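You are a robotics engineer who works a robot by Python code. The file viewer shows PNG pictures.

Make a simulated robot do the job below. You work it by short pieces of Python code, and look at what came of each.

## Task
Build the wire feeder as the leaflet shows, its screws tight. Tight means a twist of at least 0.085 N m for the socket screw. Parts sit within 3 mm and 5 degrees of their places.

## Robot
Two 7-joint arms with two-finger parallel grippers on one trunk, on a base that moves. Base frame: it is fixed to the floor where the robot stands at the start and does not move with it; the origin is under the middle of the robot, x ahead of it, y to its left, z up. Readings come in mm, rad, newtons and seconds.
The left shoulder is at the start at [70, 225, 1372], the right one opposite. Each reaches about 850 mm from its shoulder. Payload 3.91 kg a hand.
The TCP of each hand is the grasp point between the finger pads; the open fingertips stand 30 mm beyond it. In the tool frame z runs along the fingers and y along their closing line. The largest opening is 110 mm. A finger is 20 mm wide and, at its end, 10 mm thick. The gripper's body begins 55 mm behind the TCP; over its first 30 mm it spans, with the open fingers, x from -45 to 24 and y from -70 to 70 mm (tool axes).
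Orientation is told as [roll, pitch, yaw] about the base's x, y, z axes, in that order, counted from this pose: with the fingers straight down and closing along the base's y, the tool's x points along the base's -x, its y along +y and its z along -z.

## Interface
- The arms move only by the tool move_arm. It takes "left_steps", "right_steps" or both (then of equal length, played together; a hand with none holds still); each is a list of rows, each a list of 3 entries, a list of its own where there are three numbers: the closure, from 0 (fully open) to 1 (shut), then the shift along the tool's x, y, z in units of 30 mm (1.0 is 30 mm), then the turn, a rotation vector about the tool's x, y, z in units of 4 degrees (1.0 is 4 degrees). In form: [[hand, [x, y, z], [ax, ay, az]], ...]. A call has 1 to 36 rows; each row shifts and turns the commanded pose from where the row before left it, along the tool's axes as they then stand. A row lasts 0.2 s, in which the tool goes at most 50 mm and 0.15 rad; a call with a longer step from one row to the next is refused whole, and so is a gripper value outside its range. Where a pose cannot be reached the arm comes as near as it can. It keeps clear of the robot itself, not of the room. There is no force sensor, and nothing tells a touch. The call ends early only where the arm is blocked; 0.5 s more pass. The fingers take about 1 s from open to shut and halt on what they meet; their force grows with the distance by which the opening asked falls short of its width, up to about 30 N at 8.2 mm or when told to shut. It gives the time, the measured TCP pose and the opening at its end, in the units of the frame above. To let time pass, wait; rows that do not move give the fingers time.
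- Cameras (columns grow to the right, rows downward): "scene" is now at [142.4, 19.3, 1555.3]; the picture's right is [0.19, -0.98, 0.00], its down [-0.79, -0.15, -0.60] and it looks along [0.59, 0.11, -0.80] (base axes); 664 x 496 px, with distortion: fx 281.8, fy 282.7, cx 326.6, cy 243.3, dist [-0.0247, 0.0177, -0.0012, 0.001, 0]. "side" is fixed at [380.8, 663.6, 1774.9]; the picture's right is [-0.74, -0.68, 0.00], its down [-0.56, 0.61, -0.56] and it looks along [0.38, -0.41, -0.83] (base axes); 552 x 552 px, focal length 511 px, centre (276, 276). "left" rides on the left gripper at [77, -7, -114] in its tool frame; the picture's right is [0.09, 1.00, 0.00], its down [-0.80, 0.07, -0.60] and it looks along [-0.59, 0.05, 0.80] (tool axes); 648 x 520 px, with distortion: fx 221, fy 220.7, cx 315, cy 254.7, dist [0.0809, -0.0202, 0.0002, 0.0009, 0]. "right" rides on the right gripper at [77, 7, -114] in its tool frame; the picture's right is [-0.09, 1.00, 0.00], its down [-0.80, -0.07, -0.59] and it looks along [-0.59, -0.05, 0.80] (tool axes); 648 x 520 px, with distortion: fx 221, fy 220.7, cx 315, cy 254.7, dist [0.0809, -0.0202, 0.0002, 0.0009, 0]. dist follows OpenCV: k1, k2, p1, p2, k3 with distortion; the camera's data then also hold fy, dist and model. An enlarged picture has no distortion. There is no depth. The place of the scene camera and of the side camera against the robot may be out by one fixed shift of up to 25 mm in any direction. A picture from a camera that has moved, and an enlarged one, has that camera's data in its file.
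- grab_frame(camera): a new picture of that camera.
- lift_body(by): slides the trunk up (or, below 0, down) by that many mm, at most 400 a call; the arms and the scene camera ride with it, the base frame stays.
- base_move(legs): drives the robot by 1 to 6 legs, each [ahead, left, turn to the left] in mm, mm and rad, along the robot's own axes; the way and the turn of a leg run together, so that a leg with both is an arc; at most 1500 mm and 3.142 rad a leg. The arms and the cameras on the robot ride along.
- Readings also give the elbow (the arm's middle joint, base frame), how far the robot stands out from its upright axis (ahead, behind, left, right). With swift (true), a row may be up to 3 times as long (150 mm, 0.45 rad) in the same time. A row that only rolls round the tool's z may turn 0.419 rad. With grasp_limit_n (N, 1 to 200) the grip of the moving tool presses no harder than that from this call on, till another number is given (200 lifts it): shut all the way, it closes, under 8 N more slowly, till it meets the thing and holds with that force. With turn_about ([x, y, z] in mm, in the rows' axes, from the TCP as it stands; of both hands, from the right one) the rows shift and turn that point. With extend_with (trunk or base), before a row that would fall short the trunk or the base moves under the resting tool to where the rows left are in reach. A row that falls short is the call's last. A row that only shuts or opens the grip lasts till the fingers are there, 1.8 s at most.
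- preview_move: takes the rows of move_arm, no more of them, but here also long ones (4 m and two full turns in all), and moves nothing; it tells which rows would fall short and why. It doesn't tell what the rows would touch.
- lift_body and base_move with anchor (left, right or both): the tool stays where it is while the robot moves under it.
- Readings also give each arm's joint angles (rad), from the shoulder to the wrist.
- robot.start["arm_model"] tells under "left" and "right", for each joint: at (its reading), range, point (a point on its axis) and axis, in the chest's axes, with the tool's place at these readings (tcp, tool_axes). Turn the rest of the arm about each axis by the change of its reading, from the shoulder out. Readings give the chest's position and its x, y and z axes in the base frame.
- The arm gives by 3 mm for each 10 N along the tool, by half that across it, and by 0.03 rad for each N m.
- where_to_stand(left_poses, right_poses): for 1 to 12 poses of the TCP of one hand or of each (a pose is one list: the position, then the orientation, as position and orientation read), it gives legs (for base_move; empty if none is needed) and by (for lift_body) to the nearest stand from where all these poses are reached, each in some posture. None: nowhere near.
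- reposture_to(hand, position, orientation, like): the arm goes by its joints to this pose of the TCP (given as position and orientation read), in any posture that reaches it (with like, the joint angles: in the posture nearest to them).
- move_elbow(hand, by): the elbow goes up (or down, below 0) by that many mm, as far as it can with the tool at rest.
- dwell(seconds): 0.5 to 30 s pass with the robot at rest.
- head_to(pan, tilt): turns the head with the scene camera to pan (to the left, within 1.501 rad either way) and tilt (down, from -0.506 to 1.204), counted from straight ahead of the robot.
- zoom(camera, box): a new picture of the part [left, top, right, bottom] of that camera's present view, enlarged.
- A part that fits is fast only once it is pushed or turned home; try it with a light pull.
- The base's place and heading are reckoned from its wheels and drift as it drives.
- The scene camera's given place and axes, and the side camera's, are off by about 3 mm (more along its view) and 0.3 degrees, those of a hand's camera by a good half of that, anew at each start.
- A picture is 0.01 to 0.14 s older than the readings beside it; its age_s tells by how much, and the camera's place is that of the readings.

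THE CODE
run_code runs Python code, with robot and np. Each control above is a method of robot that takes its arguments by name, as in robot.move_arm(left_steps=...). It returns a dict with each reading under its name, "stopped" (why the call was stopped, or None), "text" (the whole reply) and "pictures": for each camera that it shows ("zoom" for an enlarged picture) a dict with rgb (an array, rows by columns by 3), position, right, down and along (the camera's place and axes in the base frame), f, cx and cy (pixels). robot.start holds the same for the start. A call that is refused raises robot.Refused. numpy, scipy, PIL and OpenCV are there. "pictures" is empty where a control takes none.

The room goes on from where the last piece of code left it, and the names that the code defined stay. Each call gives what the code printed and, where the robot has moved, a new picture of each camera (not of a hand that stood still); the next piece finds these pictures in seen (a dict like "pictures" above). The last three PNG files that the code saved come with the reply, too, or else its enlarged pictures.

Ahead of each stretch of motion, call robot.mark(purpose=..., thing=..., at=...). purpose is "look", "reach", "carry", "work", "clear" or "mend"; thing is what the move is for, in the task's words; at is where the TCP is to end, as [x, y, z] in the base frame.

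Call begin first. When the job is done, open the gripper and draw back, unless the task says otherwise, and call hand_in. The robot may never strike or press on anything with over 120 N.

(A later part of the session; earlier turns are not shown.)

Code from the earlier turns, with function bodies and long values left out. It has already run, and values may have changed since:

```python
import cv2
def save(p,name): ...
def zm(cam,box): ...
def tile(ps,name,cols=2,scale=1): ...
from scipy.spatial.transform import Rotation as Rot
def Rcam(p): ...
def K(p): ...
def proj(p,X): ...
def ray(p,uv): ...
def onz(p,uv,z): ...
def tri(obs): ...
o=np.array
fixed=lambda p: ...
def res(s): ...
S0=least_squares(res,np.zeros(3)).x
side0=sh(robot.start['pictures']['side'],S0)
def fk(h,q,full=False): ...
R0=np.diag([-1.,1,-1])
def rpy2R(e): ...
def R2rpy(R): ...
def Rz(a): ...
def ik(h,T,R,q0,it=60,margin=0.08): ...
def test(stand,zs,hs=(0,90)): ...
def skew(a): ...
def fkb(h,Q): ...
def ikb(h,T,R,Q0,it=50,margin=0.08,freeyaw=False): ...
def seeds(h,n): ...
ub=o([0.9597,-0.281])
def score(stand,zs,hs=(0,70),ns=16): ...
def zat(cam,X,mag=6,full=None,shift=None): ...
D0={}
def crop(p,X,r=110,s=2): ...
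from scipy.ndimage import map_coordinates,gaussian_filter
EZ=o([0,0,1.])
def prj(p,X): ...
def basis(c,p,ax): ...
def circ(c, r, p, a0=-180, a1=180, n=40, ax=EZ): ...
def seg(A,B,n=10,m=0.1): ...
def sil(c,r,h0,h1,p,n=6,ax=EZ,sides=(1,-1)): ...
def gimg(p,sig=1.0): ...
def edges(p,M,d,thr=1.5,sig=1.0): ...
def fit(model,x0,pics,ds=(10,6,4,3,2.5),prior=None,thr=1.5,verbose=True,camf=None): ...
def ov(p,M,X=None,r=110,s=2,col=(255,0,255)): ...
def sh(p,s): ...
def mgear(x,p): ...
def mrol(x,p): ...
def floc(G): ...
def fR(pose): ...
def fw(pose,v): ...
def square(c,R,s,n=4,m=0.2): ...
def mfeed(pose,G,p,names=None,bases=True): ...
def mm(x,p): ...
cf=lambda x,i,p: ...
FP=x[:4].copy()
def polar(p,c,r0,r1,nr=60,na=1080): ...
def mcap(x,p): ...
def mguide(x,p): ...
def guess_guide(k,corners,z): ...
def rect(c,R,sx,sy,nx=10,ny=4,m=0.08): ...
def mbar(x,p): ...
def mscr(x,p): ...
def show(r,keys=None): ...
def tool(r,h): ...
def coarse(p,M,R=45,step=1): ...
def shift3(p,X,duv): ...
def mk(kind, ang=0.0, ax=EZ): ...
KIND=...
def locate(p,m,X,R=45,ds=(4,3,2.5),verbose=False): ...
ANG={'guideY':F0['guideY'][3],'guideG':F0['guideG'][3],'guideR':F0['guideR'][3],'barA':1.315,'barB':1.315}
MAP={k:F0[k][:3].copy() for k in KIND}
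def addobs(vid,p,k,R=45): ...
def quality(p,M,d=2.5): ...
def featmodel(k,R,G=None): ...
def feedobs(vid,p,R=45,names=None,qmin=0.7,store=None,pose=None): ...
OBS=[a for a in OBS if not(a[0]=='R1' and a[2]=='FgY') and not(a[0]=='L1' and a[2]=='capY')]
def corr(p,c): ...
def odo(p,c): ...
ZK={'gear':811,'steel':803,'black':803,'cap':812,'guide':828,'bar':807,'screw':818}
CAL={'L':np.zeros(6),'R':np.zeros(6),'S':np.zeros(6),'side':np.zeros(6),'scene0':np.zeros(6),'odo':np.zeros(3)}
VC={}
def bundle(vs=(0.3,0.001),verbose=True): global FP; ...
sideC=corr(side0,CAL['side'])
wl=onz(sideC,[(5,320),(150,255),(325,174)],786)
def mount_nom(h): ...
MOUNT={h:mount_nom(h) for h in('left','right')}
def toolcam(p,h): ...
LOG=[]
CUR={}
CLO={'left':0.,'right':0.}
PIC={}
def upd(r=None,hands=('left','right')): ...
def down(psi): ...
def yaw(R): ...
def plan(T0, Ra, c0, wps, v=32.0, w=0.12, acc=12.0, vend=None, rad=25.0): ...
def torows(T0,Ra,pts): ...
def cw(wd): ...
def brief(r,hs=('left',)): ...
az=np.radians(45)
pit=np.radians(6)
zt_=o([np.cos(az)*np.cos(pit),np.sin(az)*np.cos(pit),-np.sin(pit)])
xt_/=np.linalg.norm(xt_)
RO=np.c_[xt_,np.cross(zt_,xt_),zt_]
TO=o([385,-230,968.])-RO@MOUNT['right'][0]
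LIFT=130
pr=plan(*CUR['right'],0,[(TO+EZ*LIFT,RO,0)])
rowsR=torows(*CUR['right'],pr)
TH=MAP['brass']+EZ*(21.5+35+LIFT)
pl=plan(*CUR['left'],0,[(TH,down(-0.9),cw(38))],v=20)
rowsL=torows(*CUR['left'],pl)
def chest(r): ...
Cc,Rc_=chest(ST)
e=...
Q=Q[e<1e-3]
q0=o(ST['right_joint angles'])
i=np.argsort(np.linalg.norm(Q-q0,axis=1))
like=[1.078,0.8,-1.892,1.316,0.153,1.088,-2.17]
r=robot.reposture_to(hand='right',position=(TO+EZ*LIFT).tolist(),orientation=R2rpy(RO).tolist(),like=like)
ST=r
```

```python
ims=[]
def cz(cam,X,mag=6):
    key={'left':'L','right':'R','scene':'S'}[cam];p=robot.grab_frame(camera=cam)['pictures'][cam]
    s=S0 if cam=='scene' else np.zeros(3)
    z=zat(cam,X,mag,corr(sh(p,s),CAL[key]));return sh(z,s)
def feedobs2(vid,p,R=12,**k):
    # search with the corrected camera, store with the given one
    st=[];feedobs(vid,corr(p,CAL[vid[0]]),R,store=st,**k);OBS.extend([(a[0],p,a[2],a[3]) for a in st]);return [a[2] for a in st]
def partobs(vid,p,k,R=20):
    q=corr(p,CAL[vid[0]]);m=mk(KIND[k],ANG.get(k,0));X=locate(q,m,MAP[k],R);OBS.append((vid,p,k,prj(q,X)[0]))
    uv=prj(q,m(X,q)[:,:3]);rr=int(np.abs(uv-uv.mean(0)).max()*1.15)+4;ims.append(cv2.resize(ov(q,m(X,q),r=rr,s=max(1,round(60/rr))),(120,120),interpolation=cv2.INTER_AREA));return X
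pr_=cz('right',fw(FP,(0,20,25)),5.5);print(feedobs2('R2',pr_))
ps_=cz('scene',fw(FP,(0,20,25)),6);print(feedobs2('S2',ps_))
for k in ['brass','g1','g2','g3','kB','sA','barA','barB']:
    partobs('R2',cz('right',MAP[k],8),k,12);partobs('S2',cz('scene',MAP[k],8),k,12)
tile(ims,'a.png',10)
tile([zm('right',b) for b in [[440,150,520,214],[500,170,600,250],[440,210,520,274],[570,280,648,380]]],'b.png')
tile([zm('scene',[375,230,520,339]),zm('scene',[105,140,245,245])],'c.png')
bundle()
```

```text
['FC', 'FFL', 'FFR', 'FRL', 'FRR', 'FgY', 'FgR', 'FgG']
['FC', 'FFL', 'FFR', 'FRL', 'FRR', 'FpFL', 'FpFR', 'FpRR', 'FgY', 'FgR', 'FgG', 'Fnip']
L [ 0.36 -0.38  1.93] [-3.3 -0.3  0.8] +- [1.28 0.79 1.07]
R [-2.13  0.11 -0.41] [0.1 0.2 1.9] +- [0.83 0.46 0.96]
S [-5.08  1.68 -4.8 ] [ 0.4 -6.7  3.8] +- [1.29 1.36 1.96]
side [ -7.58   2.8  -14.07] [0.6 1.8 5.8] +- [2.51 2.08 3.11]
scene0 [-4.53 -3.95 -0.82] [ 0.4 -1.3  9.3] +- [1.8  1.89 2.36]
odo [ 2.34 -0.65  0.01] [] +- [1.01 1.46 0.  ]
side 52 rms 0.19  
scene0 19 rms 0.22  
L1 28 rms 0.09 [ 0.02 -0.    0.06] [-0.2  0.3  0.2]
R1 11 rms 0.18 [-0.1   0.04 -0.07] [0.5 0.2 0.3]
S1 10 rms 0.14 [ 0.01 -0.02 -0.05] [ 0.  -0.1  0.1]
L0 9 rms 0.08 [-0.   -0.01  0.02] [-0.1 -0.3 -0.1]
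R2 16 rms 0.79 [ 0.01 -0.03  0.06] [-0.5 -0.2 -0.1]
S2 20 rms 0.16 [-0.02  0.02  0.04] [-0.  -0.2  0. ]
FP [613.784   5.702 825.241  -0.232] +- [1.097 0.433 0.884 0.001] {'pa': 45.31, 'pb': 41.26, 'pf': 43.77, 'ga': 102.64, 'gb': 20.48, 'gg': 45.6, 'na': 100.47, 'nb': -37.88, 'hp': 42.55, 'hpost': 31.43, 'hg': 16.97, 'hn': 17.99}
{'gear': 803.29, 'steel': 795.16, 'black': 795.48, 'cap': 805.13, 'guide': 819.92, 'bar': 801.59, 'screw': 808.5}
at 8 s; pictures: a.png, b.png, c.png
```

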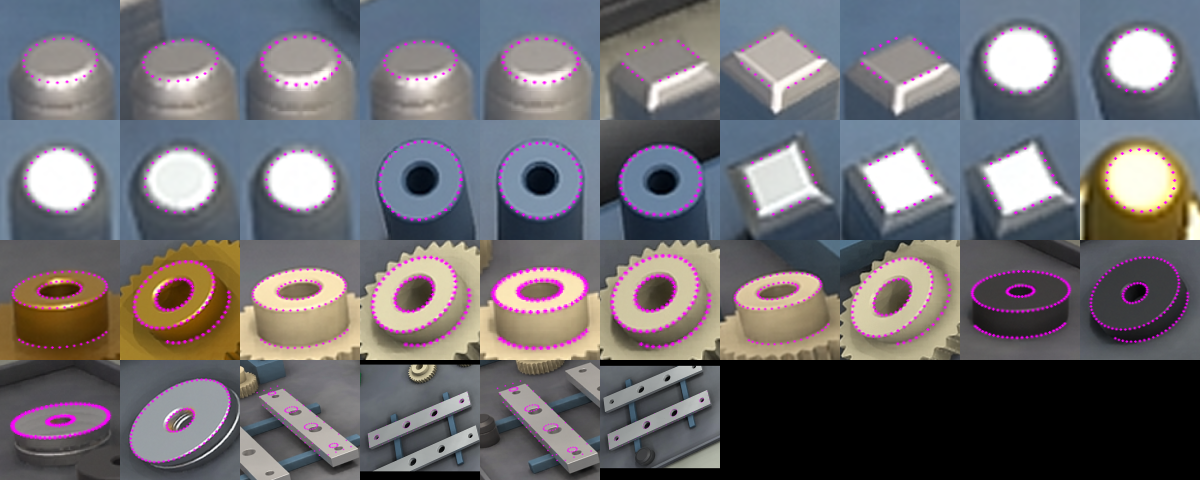

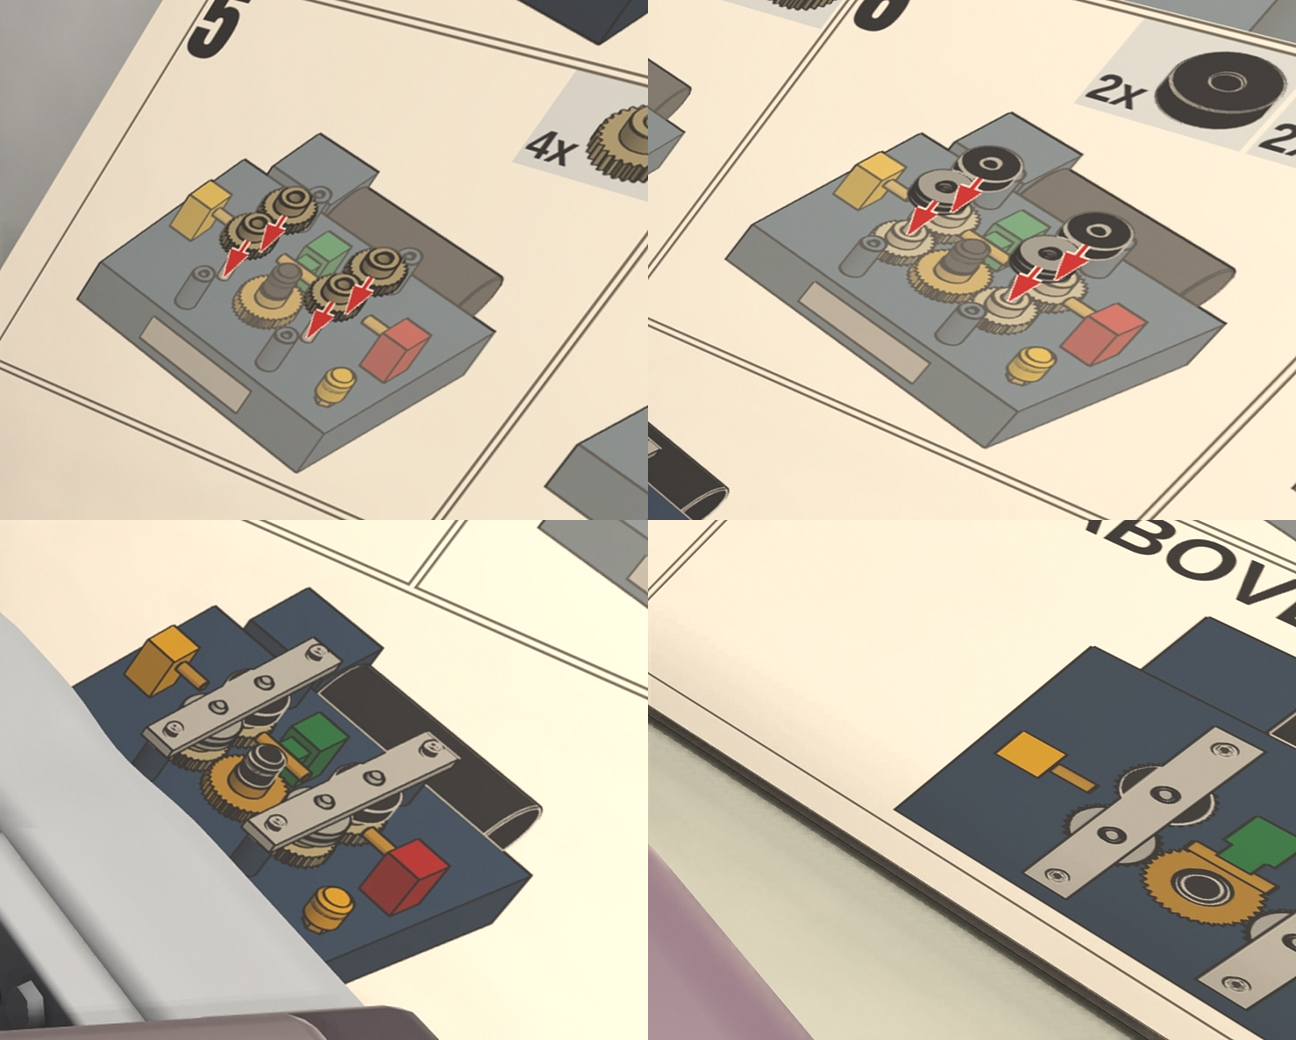

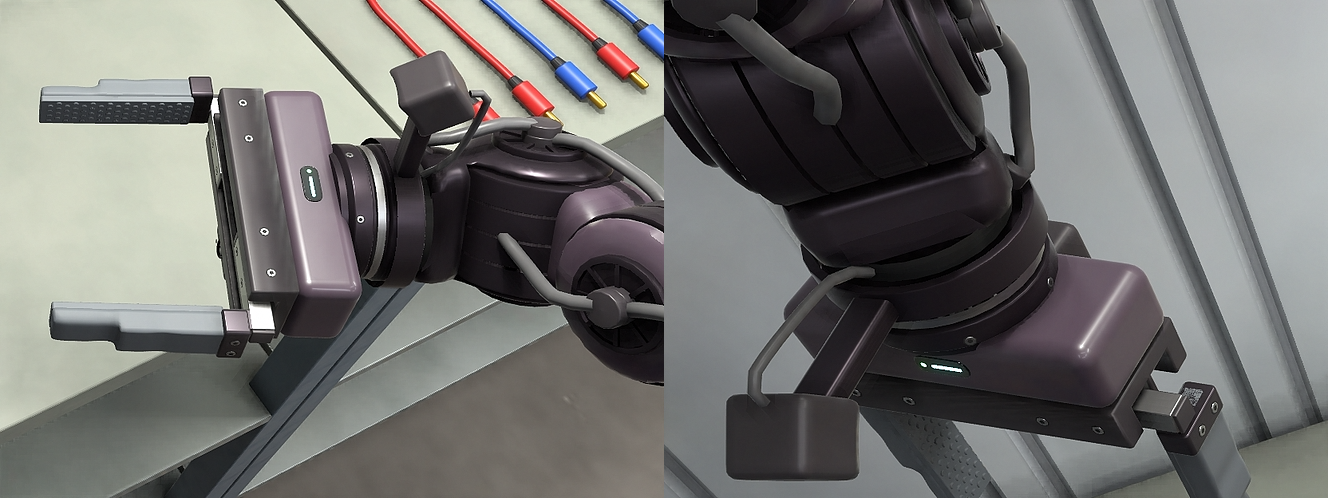

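```python
OBS=[a for a in OBS if not(a[0]=='R2' and a[2][:3]=='bar')]
bundle()
CMD={}
def go(wps,h='left',frm=None,extra=0,preview=False,kw={},**k):
    global ST
    T0,Ra=frm if frm is not None else CUR[h]
    pts=plan(T0,Ra,CLO[h],wps,**k);pts+=[pts[-1]]*extra;rows=torows(T0,Ra,pts)
    if preview:print(len(rows),robot.preview_move(**{h+'_steps':rows})['text']);return
    assert len(rows)<=36,len(rows)
    r=robot.move_arm(**{h+'_steps':rows},**kw);CLO[h]=pts[-1][2];CMD[h]=pts[-1][:2];upd(r);ST=r;brief(r,(h,))
    print('  rows',len(rows),'miss',(CUR[h][0]-pts[-1][0]).round(2),(Rot.from_matrix(CUR[h][1]@pts[-1][1].T).as_rotvec()*1000).round(1))
    if r['stopped']:print(r['text'])
    return r
TH=MAP['brass']+EZ*(21.5+35+LIFT)
go([(TH,down(-1.5),cw(38))],preview=True)
robot.mark(purpose='reach',thing='brass gear',at=TH.tolist())
r=go([(TH,down(-1.5),cw(38))])
```

```text
L [ 0.51 -0.45  1.95] [-3.   0.   0.3] +- [1.28 0.79 1.07]
R [-2.   -0.14 -0.59] [0.5 0.7 0.4] +- [0.83 0.46 0.96]
S [-5.15  2.51 -4.66] [-0.6 -6.8  3.3] +- [1.28 1.34 1.96]
side [ -8.53   3.09 -14.24] [0.3 1.2 5.4] +- [2.47 2.08 3.11]
scene0 [-4.16 -1.94 -0.08] [-1.5 -1.1  9.2] +- [1.7  1.79 2.33]
odo [ 2.49 -0.44  0.01] [] +- [1.01 1.47 0.  ]
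side 52 rms 0.12  
scene0 19 rms 0.10  
L1 28 rms 0.07 [ 0.02 -0.01  0.06] [-0.2  0.3  0.2]
R1 11 rms 0.18 [-0.07  0.03 -0.04] [0.5 0.1 0.8]
S1 10 rms 0.16 [ 0.01 -0.02 -0.07] [ 0.  -0.1  0. ]
L0 9 rms 0.08 [-0.   -0.01  0.02] [-0.1 -0.3 -0.1]
R2 14 rms 0.21 [-0.01 -0.04  0.02] [-0.4 -0.  -0.8]
S2 20 rms 0.14 [-0.02  0.03  0.06] [-0.  -0.2  0.1]
FP [613.844   5.807 825.271  -0.232] +- [1.097 0.434 0.883 0.001] {'pa': 45.31, 'pb': 41.27, 'pf': 43.78, 'ga': 102.65, 'gb': 20.48, 'gg': 45.6, 'na': 100.49, 'nb': -37.87, 'hp': 42.54, 'hpost': 31.41, 'hg': 16.96, 'hn': 17.95}
{'gear': 803.17, 'steel': 794.97, 'black': 795.24, 'cap': 804.48, 'guide': 819.62, 'bar': 799.66, 'screw': 807.97}
12 every row is in reach
left cam [947.55 315.53 988.43] [ 0.001  0.005 -1.5  ] | read [945.8, 316.1, 989.3] [0.003, 0.005, -1.5] w 37.3 
  q [-0.965, 2.053, 0.101, 1.337, -0.705, 0.445, 1.216] elbow [733.9, 430.0, 1437.2] chest z 1371.6 t 12.1 stopped None
  rows 12 miss [ 0.3  -1.81 -1.23] [ 5.  -0.9 -0.2]
at 12 s; pictures: scene, left, side
```

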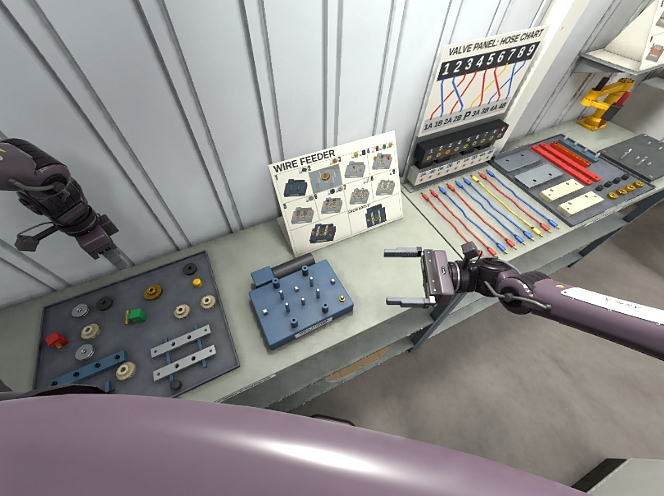

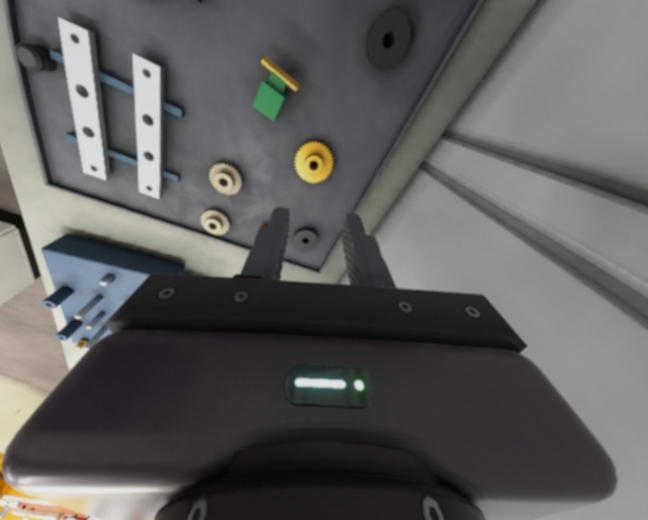

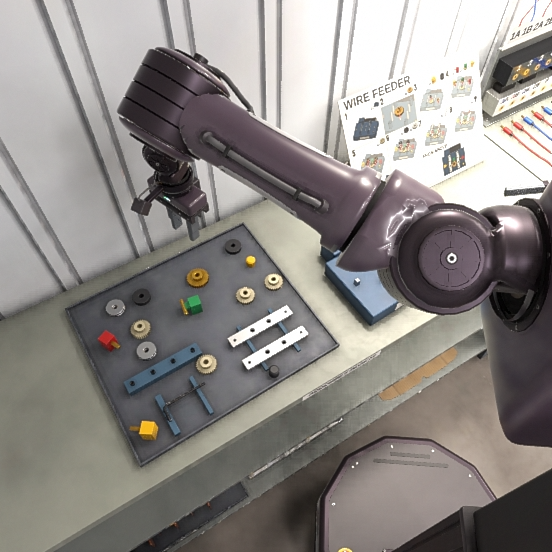

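```python
ims=[]
for k in ['brass','g1','g2','kA','kB','guideG','capK','barA','barB']:
    partobs('L3',cz('left',MAP[k],2.5 if k[:3]=='bar' else 5),k,25)
print(feedobs2('L3',cz('left',fw(FP,(-40,-10,30)),4),25,names=['gY','FL','pFL','pFR','C','FR']))
tile(ims,'a.png',8,1.5)
bundle()
for h,(T,R),p,q,c in LOG:
    Tc,Rc=toolcam(p,h);print(h,R.T@(T-Tc),Rot.from_matrix(Rc.T@R).as_rotvec()*1000)
```

```text
['FgY', 'FFL', 'FC', 'FFR']
L [-0.95 -1.23  1.48] [-2.1  0.1  1.1] +- [0.76 0.64 1.01]
R [-2.84 -0.2  -0.79] [0.4 0.8 0.2] +- [0.67 0.43 0.92]
S [-4.35  3.3  -3.49] [-0.7 -6.8  3.2] +- [1.15 1.21 1.61]
side [ -6.29   3.01 -11.43] [0.3 1.3 5.2] +- [1.88 1.84 1.99]
scene0 [-3.62 -1.26  1.52] [-1.6 -0.8  9. ] +- [1.54 1.63 1.98]
odo [2.13 0.38 0.01] [] +- [0.97 1.4  0.  ]
side 52 rms 0.13  
scene0 19 rms 0.12  
L1 28 rms 0.08 [-0.17 -0.07  0.29] [-0.3  0.5 -0.6]
R1 11 rms 0.18 [-0.06  0.02 -0.06] [0.5 0.1 0.8]
S1 10 rms 0.17 [ 0.01 -0.02 -0.08] [ 0.  -0.1 -0. ]
L0 9 rms 0.09 [ 0.   -0.05  0.07] [-0.3 -0.7 -0.4]
R2 14 rms 0.22 [-0.05 -0.03  0.03] [-0.5  0.  -0.8]
S2 20 rms 0.15 [-0.02  0.03  0.07] [-0.  -0.2  0.1]
L3 13 rms 0.11 [ 0.13  0.07 -0.3 ] [0.4 0.2 1.1]
FP [612.428   5.661 826.325  -0.233] +- [0.698 0.365 0.619 0.001] {'pa': 45.17, 'pb': 41.15, 'pf': 43.63, 'ga': 102.34, 'gb': 20.46, 'gg': 45.48, 'na': 100.16, 'nb': -37.72, 'hp': 42.49, 'hpost': 31.39, 'hg': 16.96, 'hn': 17.99}
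{'gear': 804.51, 'steel': 796.38, 'black': 796.49, 'cap': 805.66, 'guide': 821.12, 'bar': 801.26, 'screw': 809.32}
left [ 0.268 -1.028  1.636] [-0.743 -0.929  2.35 ]
right [-0.851 -1.766  0.331] [ 0.621 -1.355 -0.132]
left [-0.495 -0.214  0.487] [-0.544 -1.549  0.767]
right [ 0.951 -1.638  0.595] [0.965 0.275 0.965]
left [ 0.697 -1.702 -0.869] [-1.788  0.103 -0.218]
right [ 1.208  0.435 -0.775] [ 0.624 -0.516 -1.495]
at 12 s; pictures: a.png
```

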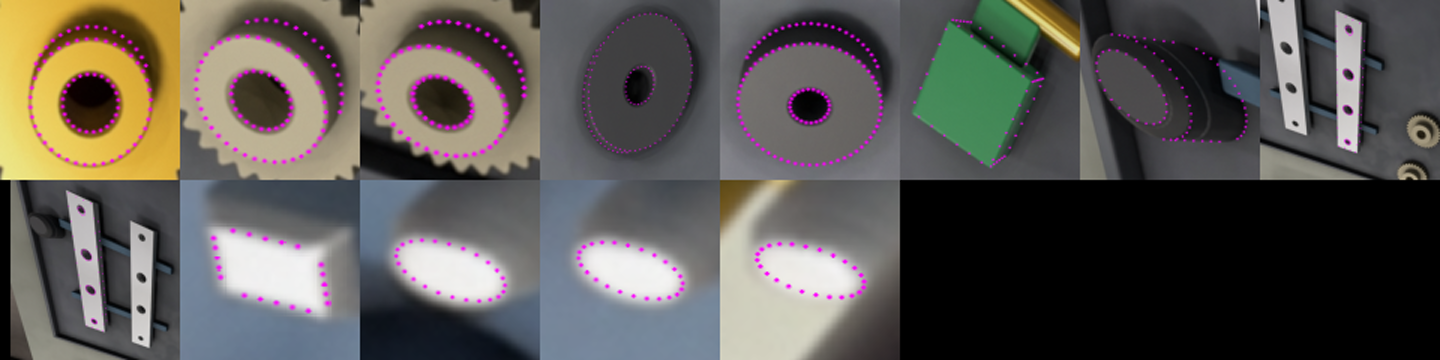

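```python
robot.mark(purpose='reach',thing='brass gear',at=(CUR['left'][0]-EZ*130).tolist())
r=robot.lift_body(by=-130);upd(r);ST=r;brief(r,('left','right'))
ims=[]
pl_=cz('left',MAP['brass'],4)
for k in ['brass','g1','guideG']:
    partobs('L4',cz('left',MAP[k],3.5),k,25)
pr_=cz('right',fw(FP,(0,20,25)),3.5)
tile([pl_,pr_],'b.png')
tile(ims,'a.png',8,1.5)
```

```text
left cam [947.38 315.88 860.39] [ 0.002  0.004 -1.499] | read [946.4, 316.5, 859.8] [0.001, 0.006, -1.498] w 37.3 
  q [-0.97, 2.059, 0.098, 1.335, -0.698, 0.45, 1.222] elbow [738.2, 423.7, 1307.4] chest z 1242.2 t 14.4 stopped None
right cam [ 455.46 -149.77  879.52] [-0.022  1.463 -2.383] | read [454.9, -150.1, 881.4] [-0.011, 1.463, -2.374] w 109.5 
  q [1.094, 0.815, -1.913, 1.344, 0.173, 1.072, -2.157] elbow [57.7, -199.6, 1131.6] chest z 1242.2 t 14.4 stopped None
at 14 s; pictures: scene, right, left, side, b.png, a.png
```

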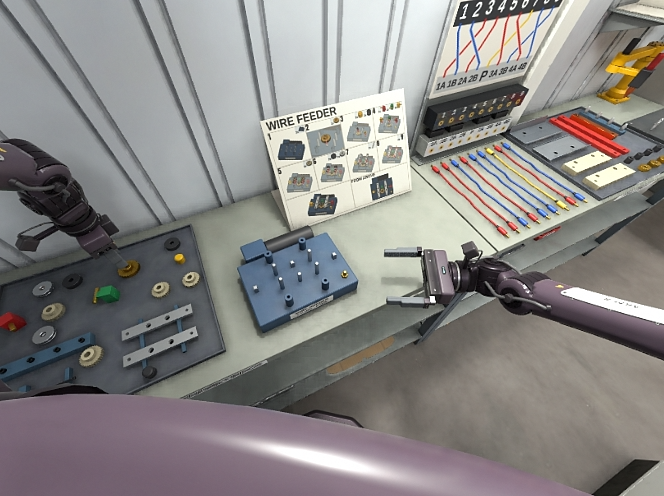

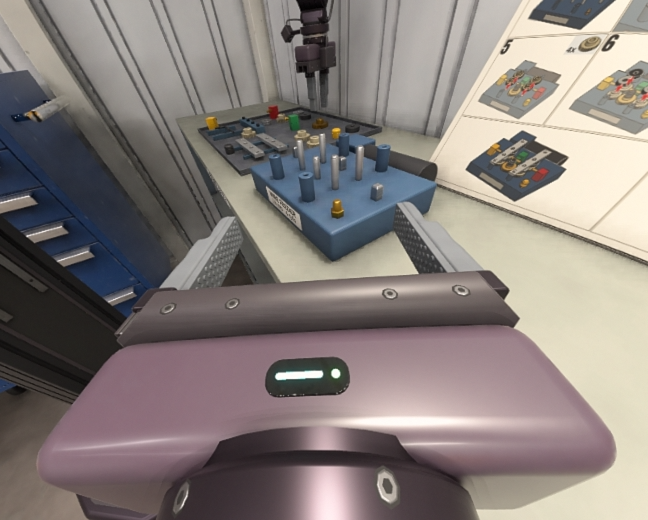

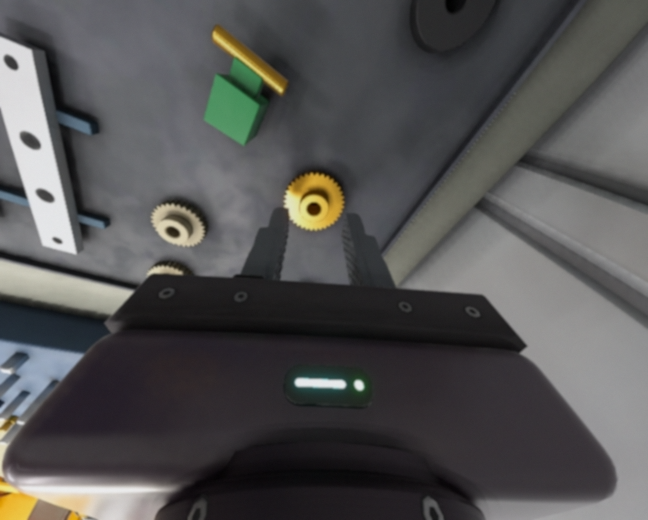

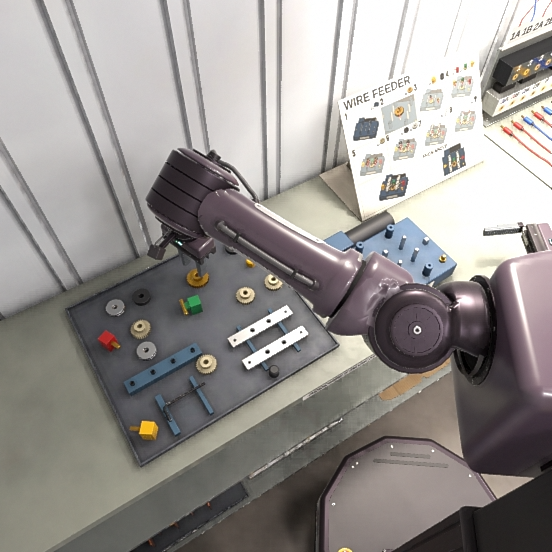

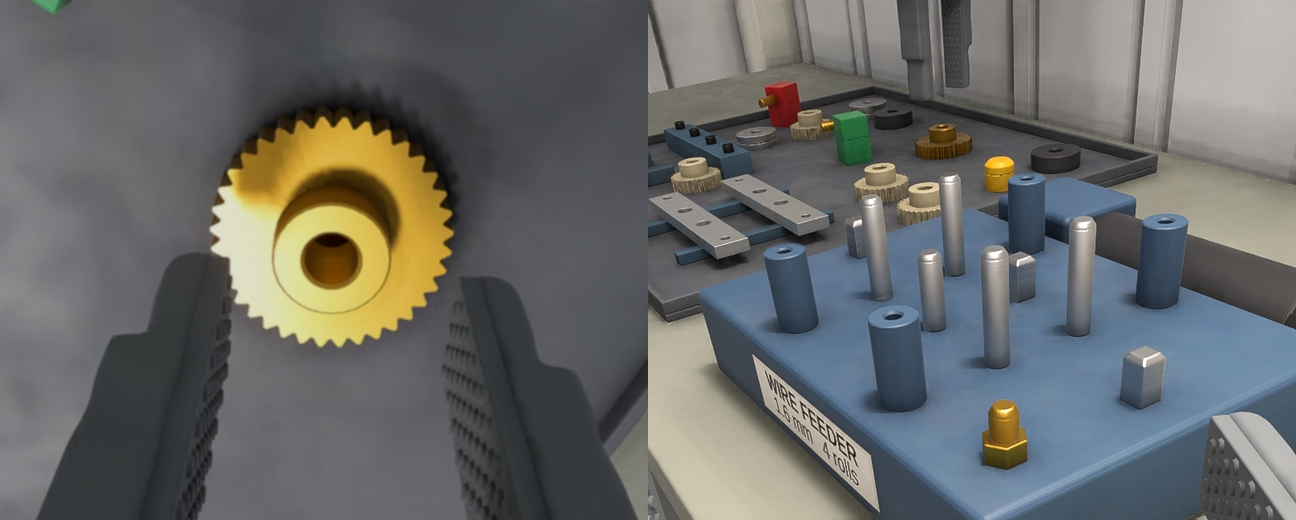

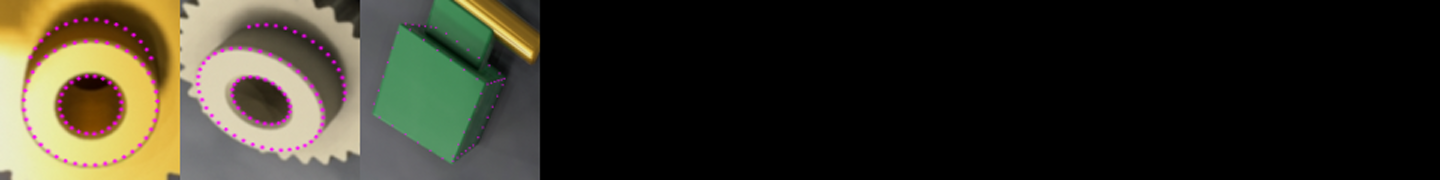

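```python
ims=[]
for X in [(-40,20,25),(60,0,25)]:print(feedobs2('R4',cz('right',fw(FP,X),5.5)))
print(feedobs2('S4',cz('scene',fw(FP,(0,20,25)),5.5)))
for k in ['brass','g3','kB']:partobs('R4',cz('right',MAP[k],8),k,15)
for k in ['brass','g1','g2','g3','kB','sB']:partobs('S4',cz('scene',MAP[k],8),k,12)
tile(ims,'a.png',10)
bundle((0.7,0.0012))
def fingers(T,R,wd,zt=30,hw=10):
    out=[]
    for s in(1,-1):
        y=s*wd/2;P=lambda x,yy,z:T+R@o([x,yy,z])
        out+=[seg(P(hw,y,zt),P(-hw,y,zt),8,0),seg(P(hw,y,zt),P(hw,y,zt-30),12,0),seg(P(-hw,y,zt),P(-hw,y,zt-30),12,0),seg(P(hw,y,zt),P(hw,y+s*10,zt),5,0),seg(P(hw,y+s*10,zt),P(hw,y+s*10,zt-25),10,0)]
    return np.vstack(out)
T,R=CUR['left'];FT=[cz('left',T+R@o([0,s*22,18]),9) for s in(-1,1)]
tile([ov(corr(p,CAL['L']),fingers(T,R,38),X=T+R@o([0,s*22,18]),r=260,s=1.4) for p,s in zip(FT,(-1,1))],'b.png')
pr2=cz('right',T+R@o([0,0,10]),12);ps2=cz('scene',T+R@o([0,0,10]),12)
tile([ov(corr(pr2,CAL['R']+VC['R4']),fingers(T,R,38),X=T+R@o([0,0,20]),r=200,s=1.8),ov(corr(ps2,CAL['S']+VC['S4']),fingers(T,R,38),X=T+R@o([0,0,20]),r=200,s=1.8)],'c.png')
```

```text
['FC', 'FFL', 'FFR', 'FRL', 'FRR', 'FgG']
['FC', 'FFL', 'FFR', 'FRL', 'FRR', 'FgG', 'Fnip']
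['FC', 'FFL', 'FFR', 'FRL', 'FRR', 'FpFL', 'FpFR', 'FgY', 'FgR', 'FgG', 'Fnip']
L [-0.91 -1.02  2.01] [-2.2 -0.4  0.8] +- [0.95 0.77 1.01]
R [-1.8  -0.31 -0.13] [ 0.   0.1 -0.2] +- [0.79 0.57 0.97]
S [-4.68  3.73 -2.32] [-1.4 -6.3  3. ] +- [1.11 1.05 1.59]
side [ -5.68   2.33 -10.29] [0.5 2.2 5. ] +- [1.9  1.84 2.07]
scene0 [-3.53 -1.6   2.56] [-2.  -0.7  8.9] +- [1.57 1.63 1.99]
odo [ 3.04 -0.32  0.01] [] +- [1.36 1.64 0.  ]
side 52 rms 0.13  
scene0 19 rms 0.11  
L1 28 rms 0.08 [-0.15 -0.    0.33] [-0.3  0.2 -0.7]
R1 11 rms 0.18 [-0.3   0.28 -0.19] [0.8 0.2 1.1]
S1 10 rms 0.16 [ 0.01 -0.13 -0.23] [ 0.1 -0.1 -0.1]
L0 9 rms 0.08 [-0.   -0.12  0.19] [-0.3 -0.7 -0.3]
R2 14 rms 0.23 [-0.82 -0.48  0.33] [-0.4  0.7 -0.5]
S2 20 rms 0.14 [ 0.04 -0.06  0.08] [ 0.1 -0.1 -0. ]
L3 13 rms 0.09 [ 0.31  0.22 -0.83] [0.4 0.2 1. ]
L4 3 rms 0.06 [-0.35 -0.32  0.75] [-0.1  0.2  0.1]
R4 16 rms 0.06 [ 0.73  0.13 -0.17] [-0.4 -1.  -0.6]
S4 17 rms 0.08 [-0.09  0.21  0.13] [-0.2 -0.2  0.2]
FP [613.149   5.95  826.523  -0.233] +- [0.821 0.51  0.752 0.001] {'pa': 45.08, 'pb': 41.07, 'pf': 43.57, 'ga': 102.14, 'gb': 20.44, 'gg': 45.4, 'na': 100.09, 'nb': -37.56, 'hp': 42.45, 'hpost': 31.39, 'hg': 16.91, 'hn': 17.77}
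{'gear': 804.83, 'steel': 796.78, 'black': 796.83, 'cap': 805.96, 'guide': 821.48, 'bar': 801.57, 'screw': 809.71}
at 14 s; pictures: a.png, b.png, c.png
```

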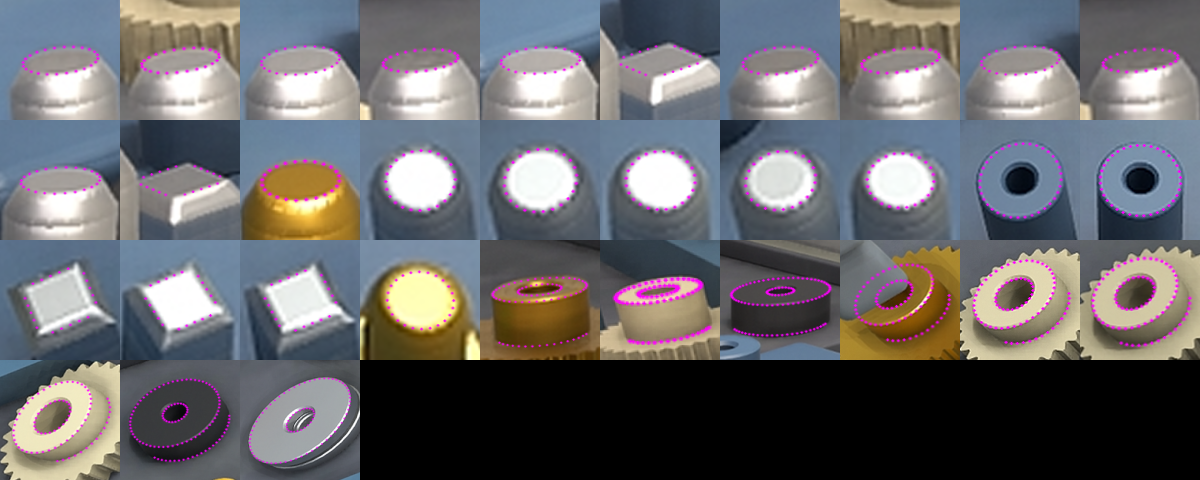

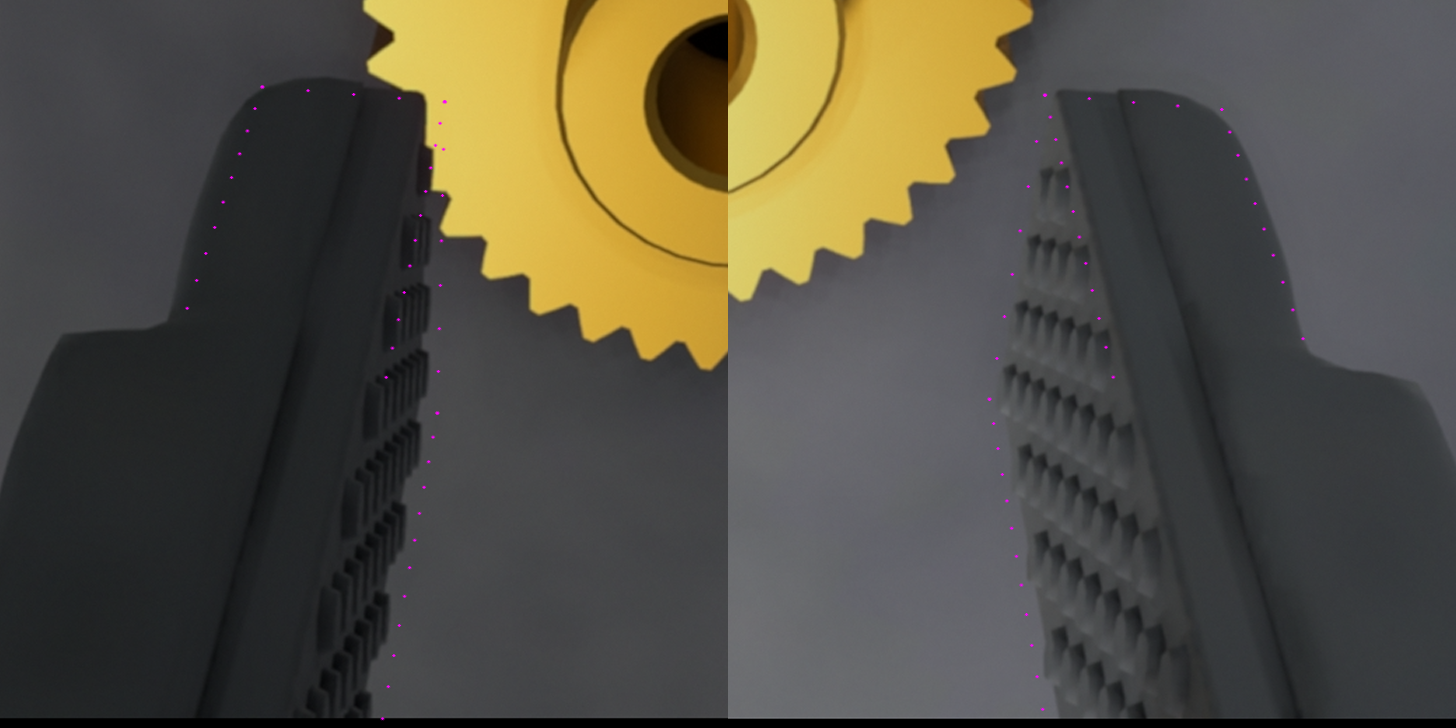

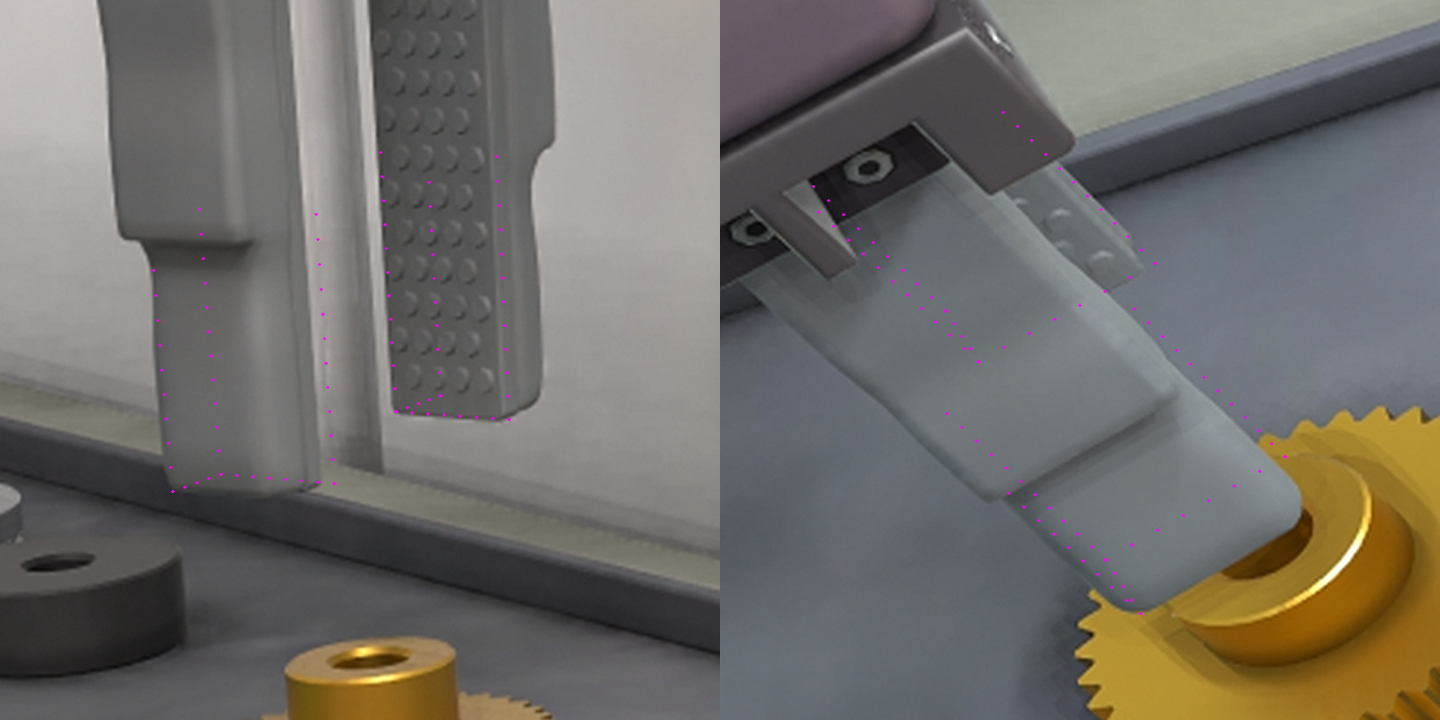

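```python
def truepose(vid): return toolcam(corr(PIC['left'],VC[vid]),'left')
def grip(wd,h='left',kw={}):
    global ST
    r=robot.move_arm(**{h+'_steps':[[float(np.clip(cw(wd),0,1)),[0,0,0],[0,0,0]]]},**kw);CLO[h]=float(np.clip(cw(wd),0,1));upd(r);ST=r;brief(r,(h,));return r
T,R=truepose('L4');print(T,R2rpy(R),R.T@(MAP['brass']-T))
G=MAP['brass']+EZ*21.7
robot.mark(purpose='reach',thing='brass gear',at=G.tolist())
r=go([(G+EZ*18,down(-1.5),None),(G,None,None)],frm=(T,R),v=12,acc=6,rad=8)
ims=[]
for k in ['brass','g1','guideG']:partobs('L5',cz('left',MAP[k],3.5),k,25)
T,R=CUR['left']
tile([cz('left',MAP['brass'],4.5),cz('right',MAP['brass'],14)],'b.png');tile(ims,'a.png',8)
```

```text
[947.034 315.648 859.588] [ 0.002  0.004 -1.499] [ 0.227 -1.969 54.756]
left cam [944.44 316.02 826.59] [-0.003 -0.006 -1.498] | read [945.4, 315.5, 826.5] [0.0, -0.007, -1.499] w 37.3 
  q [-1.122, 2.066, 0.164, 1.288, -0.609, 0.445, 1.257] elbow [738.2, 412.7, 1286.3] chest z 1242.2 t 15.7 stopped None
  rows 5 miss [-0.7   0.04  0.06] [-6.7  2.4  1.8]
at 16 s; pictures: scene, left, side, b.png, a.png
```

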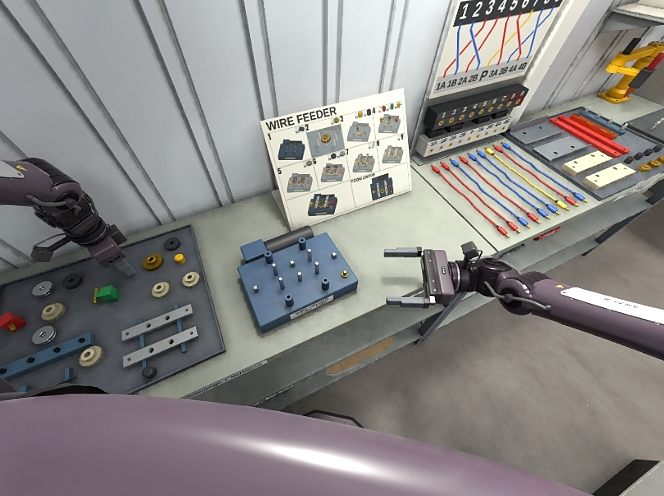

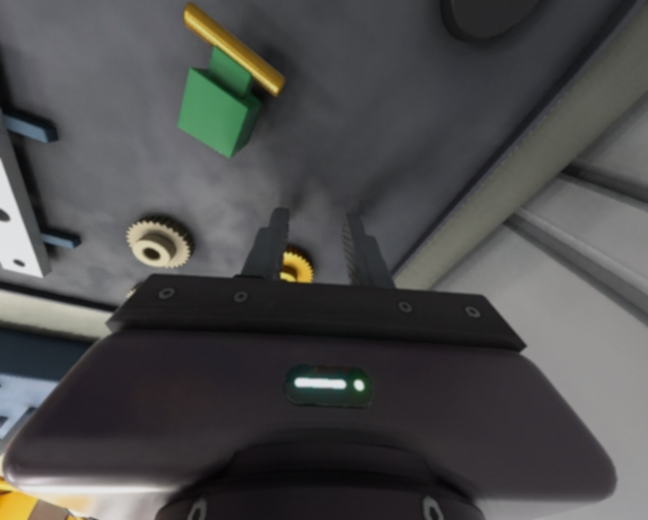

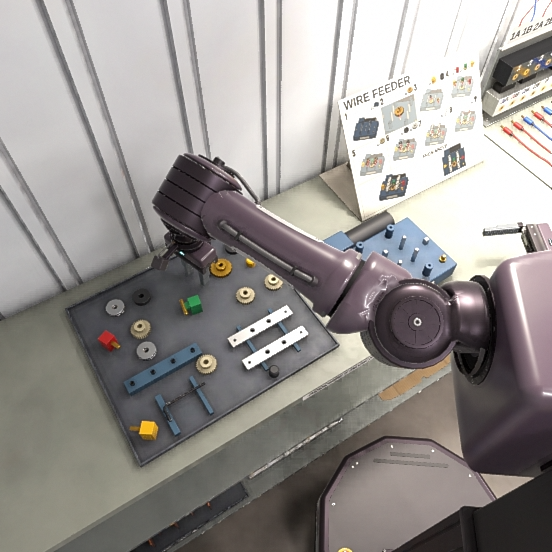

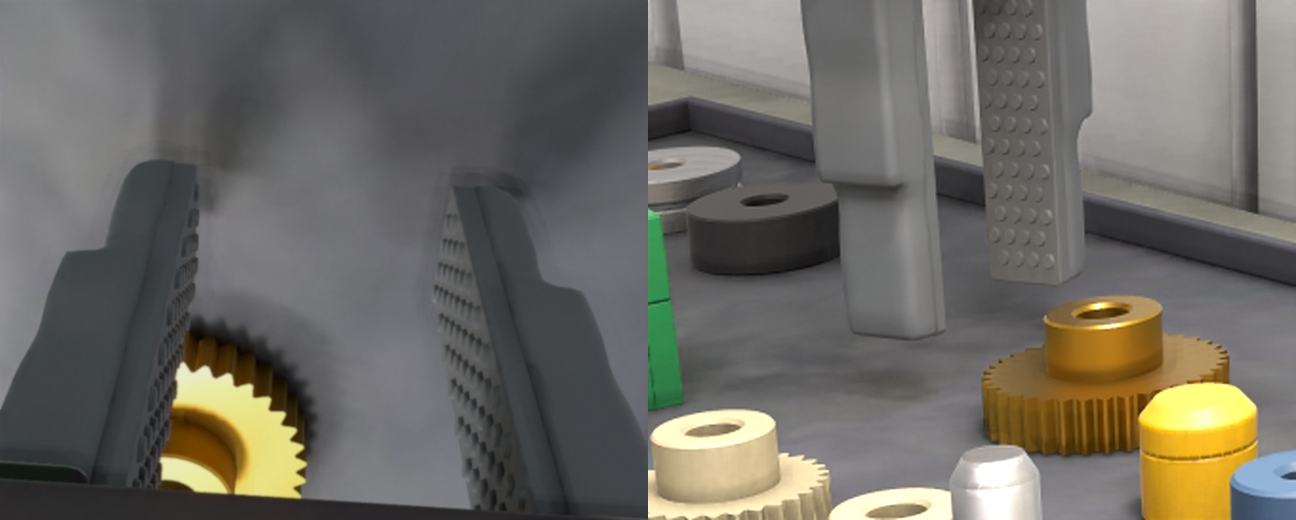

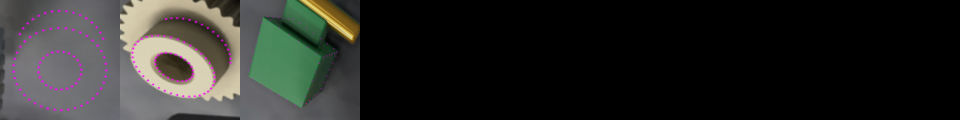

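```python
OBS=[a for a in OBS if not(a[0]=='L5' and a[2] in('brass','guideG'))]
def sidez(X,mag=8): return corr(zat('side',X,mag,corr(side0,CAL['side']))if False else sh(zat('side',X,mag,corr(side0,CAL['side'])),S0),CAL['side'])
g=onz(sideC if False else corr(side0,CAL['side']),[(220.5,265.5)],ZK['gear'])[0];print(g)
ps=sidez(g);m=mk('gear');Xs=locate(ps,m,g,30);print('side',Xs,Xs-MAP['brass'])
pc=corr(cz('scene',Xs,8),CAL['S']+VC['S4']);Xc=locate(pc,m,Xs,15);print('scene',Xc)
ims=[ov(ps,m(Xs,ps),r=220,s=1.2),ov(pc,m(Xc,pc),r=220,s=1.2)]
for k in ['capY','kB','g1','g2','guideG']:
    p=corr(cz('scene',MAP[k],8),CAL['S']+VC['S4']);print(k,locate(p,mk(KIND[k],ANG.get(k,0)),MAP[k],15)-MAP[k])
def phase(p,c,N,r0,r1,half=None):
    im=polar(p,c,r0,r1,9,1440).astype(float).mean(2).mean(0);a=np.arange(1440)*2*np.pi/1440
    w=np.ones(1440) if half is None else np.maximum(0,np.cos(a-half))
    z=(w*(im-gaussian_filter(im,1440/N,mode='wrap'))*np.exp(1j*N*a)).sum();return np.angle(z)/N,abs(z)/w.sum()
p0=corr(D0['brass'][0],CAL['side'])
print(phase(p0,MAP['brass']-EZ*9.6,36,24.3,25,-0.5),phase(ps,Xs-EZ*9.6,36,24.3,25,-0.5))
tile(ims,'a.png')
```

```text
[924.928 261.412 804.829]
side [925.762 260.094 804.829] [-19.377 -55.88   -0.   ]
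scene [926.053 260.019 804.829]
capY [-0.126 -0.038  0.   ]
kB [ 0.111 -0.051  0.   ]
g1 [0.004 0.017 0.   ]
g2 [0.02  0.074 0.   ]
guideG [-0.12  -0.096  0.   ]
(np.float64(0.05537628118937494), np.float64(14.158372806843834)) (np.float64(0.02635880995670233), np.float64(10.394700814112445))
at 16 s; pictures: a.png
```

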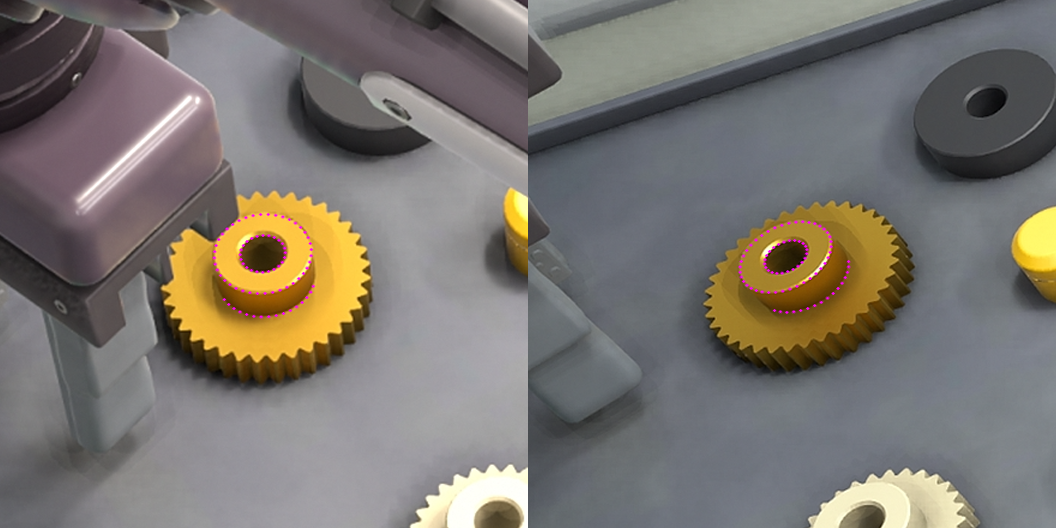

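```python
KIND['brass0']='gear';MAP['brass0']=MAP['brass'].copy()
OBS=[(a[0],a[1],'brass0',a[3]) if a[2]=='brass' else a for a in OBS]
MAP['brass']=(Xs+Xc)/2
G=MAP['brass']+EZ*21.7
T,R=CMD['left']
w=[(T+EZ*22,None,None),(G+EZ*22,None,None),(G+EZ*12,None,None)]
go(w,frm=(T,R),v=16,acc=7,rad=8,preview=True)
robot.mark(purpose='mend',thing='brass gear, which has shifted',at=G.tolist())
r=go(w,frm=(T,R),v=16,acc=7,vend=4,rad=8)
tile([cz('left',MAP['brass'],4.5),cz('right',MAP['brass'],14)],'b.png')
```

```text
8 every row is in reach
left cam [924.6  259.32 838.49] [-0.002 -0.004 -1.498] | read [925.2, 259.3, 836.7] [-0.001, -0.004, -1.501] w 37.3 
  q [-1.115, 2.136, 0.232, 1.365, -0.656, 0.403, 1.358] elbow [743.5, 395.1, 1299.2] chest z 1242.2 t 17.5 stopped None
  rows 8 miss [-1.31 -0.73 -0.04] [-4.1  1.8  1.8]
at 18 s; pictures: scene, left, side, b.png
```

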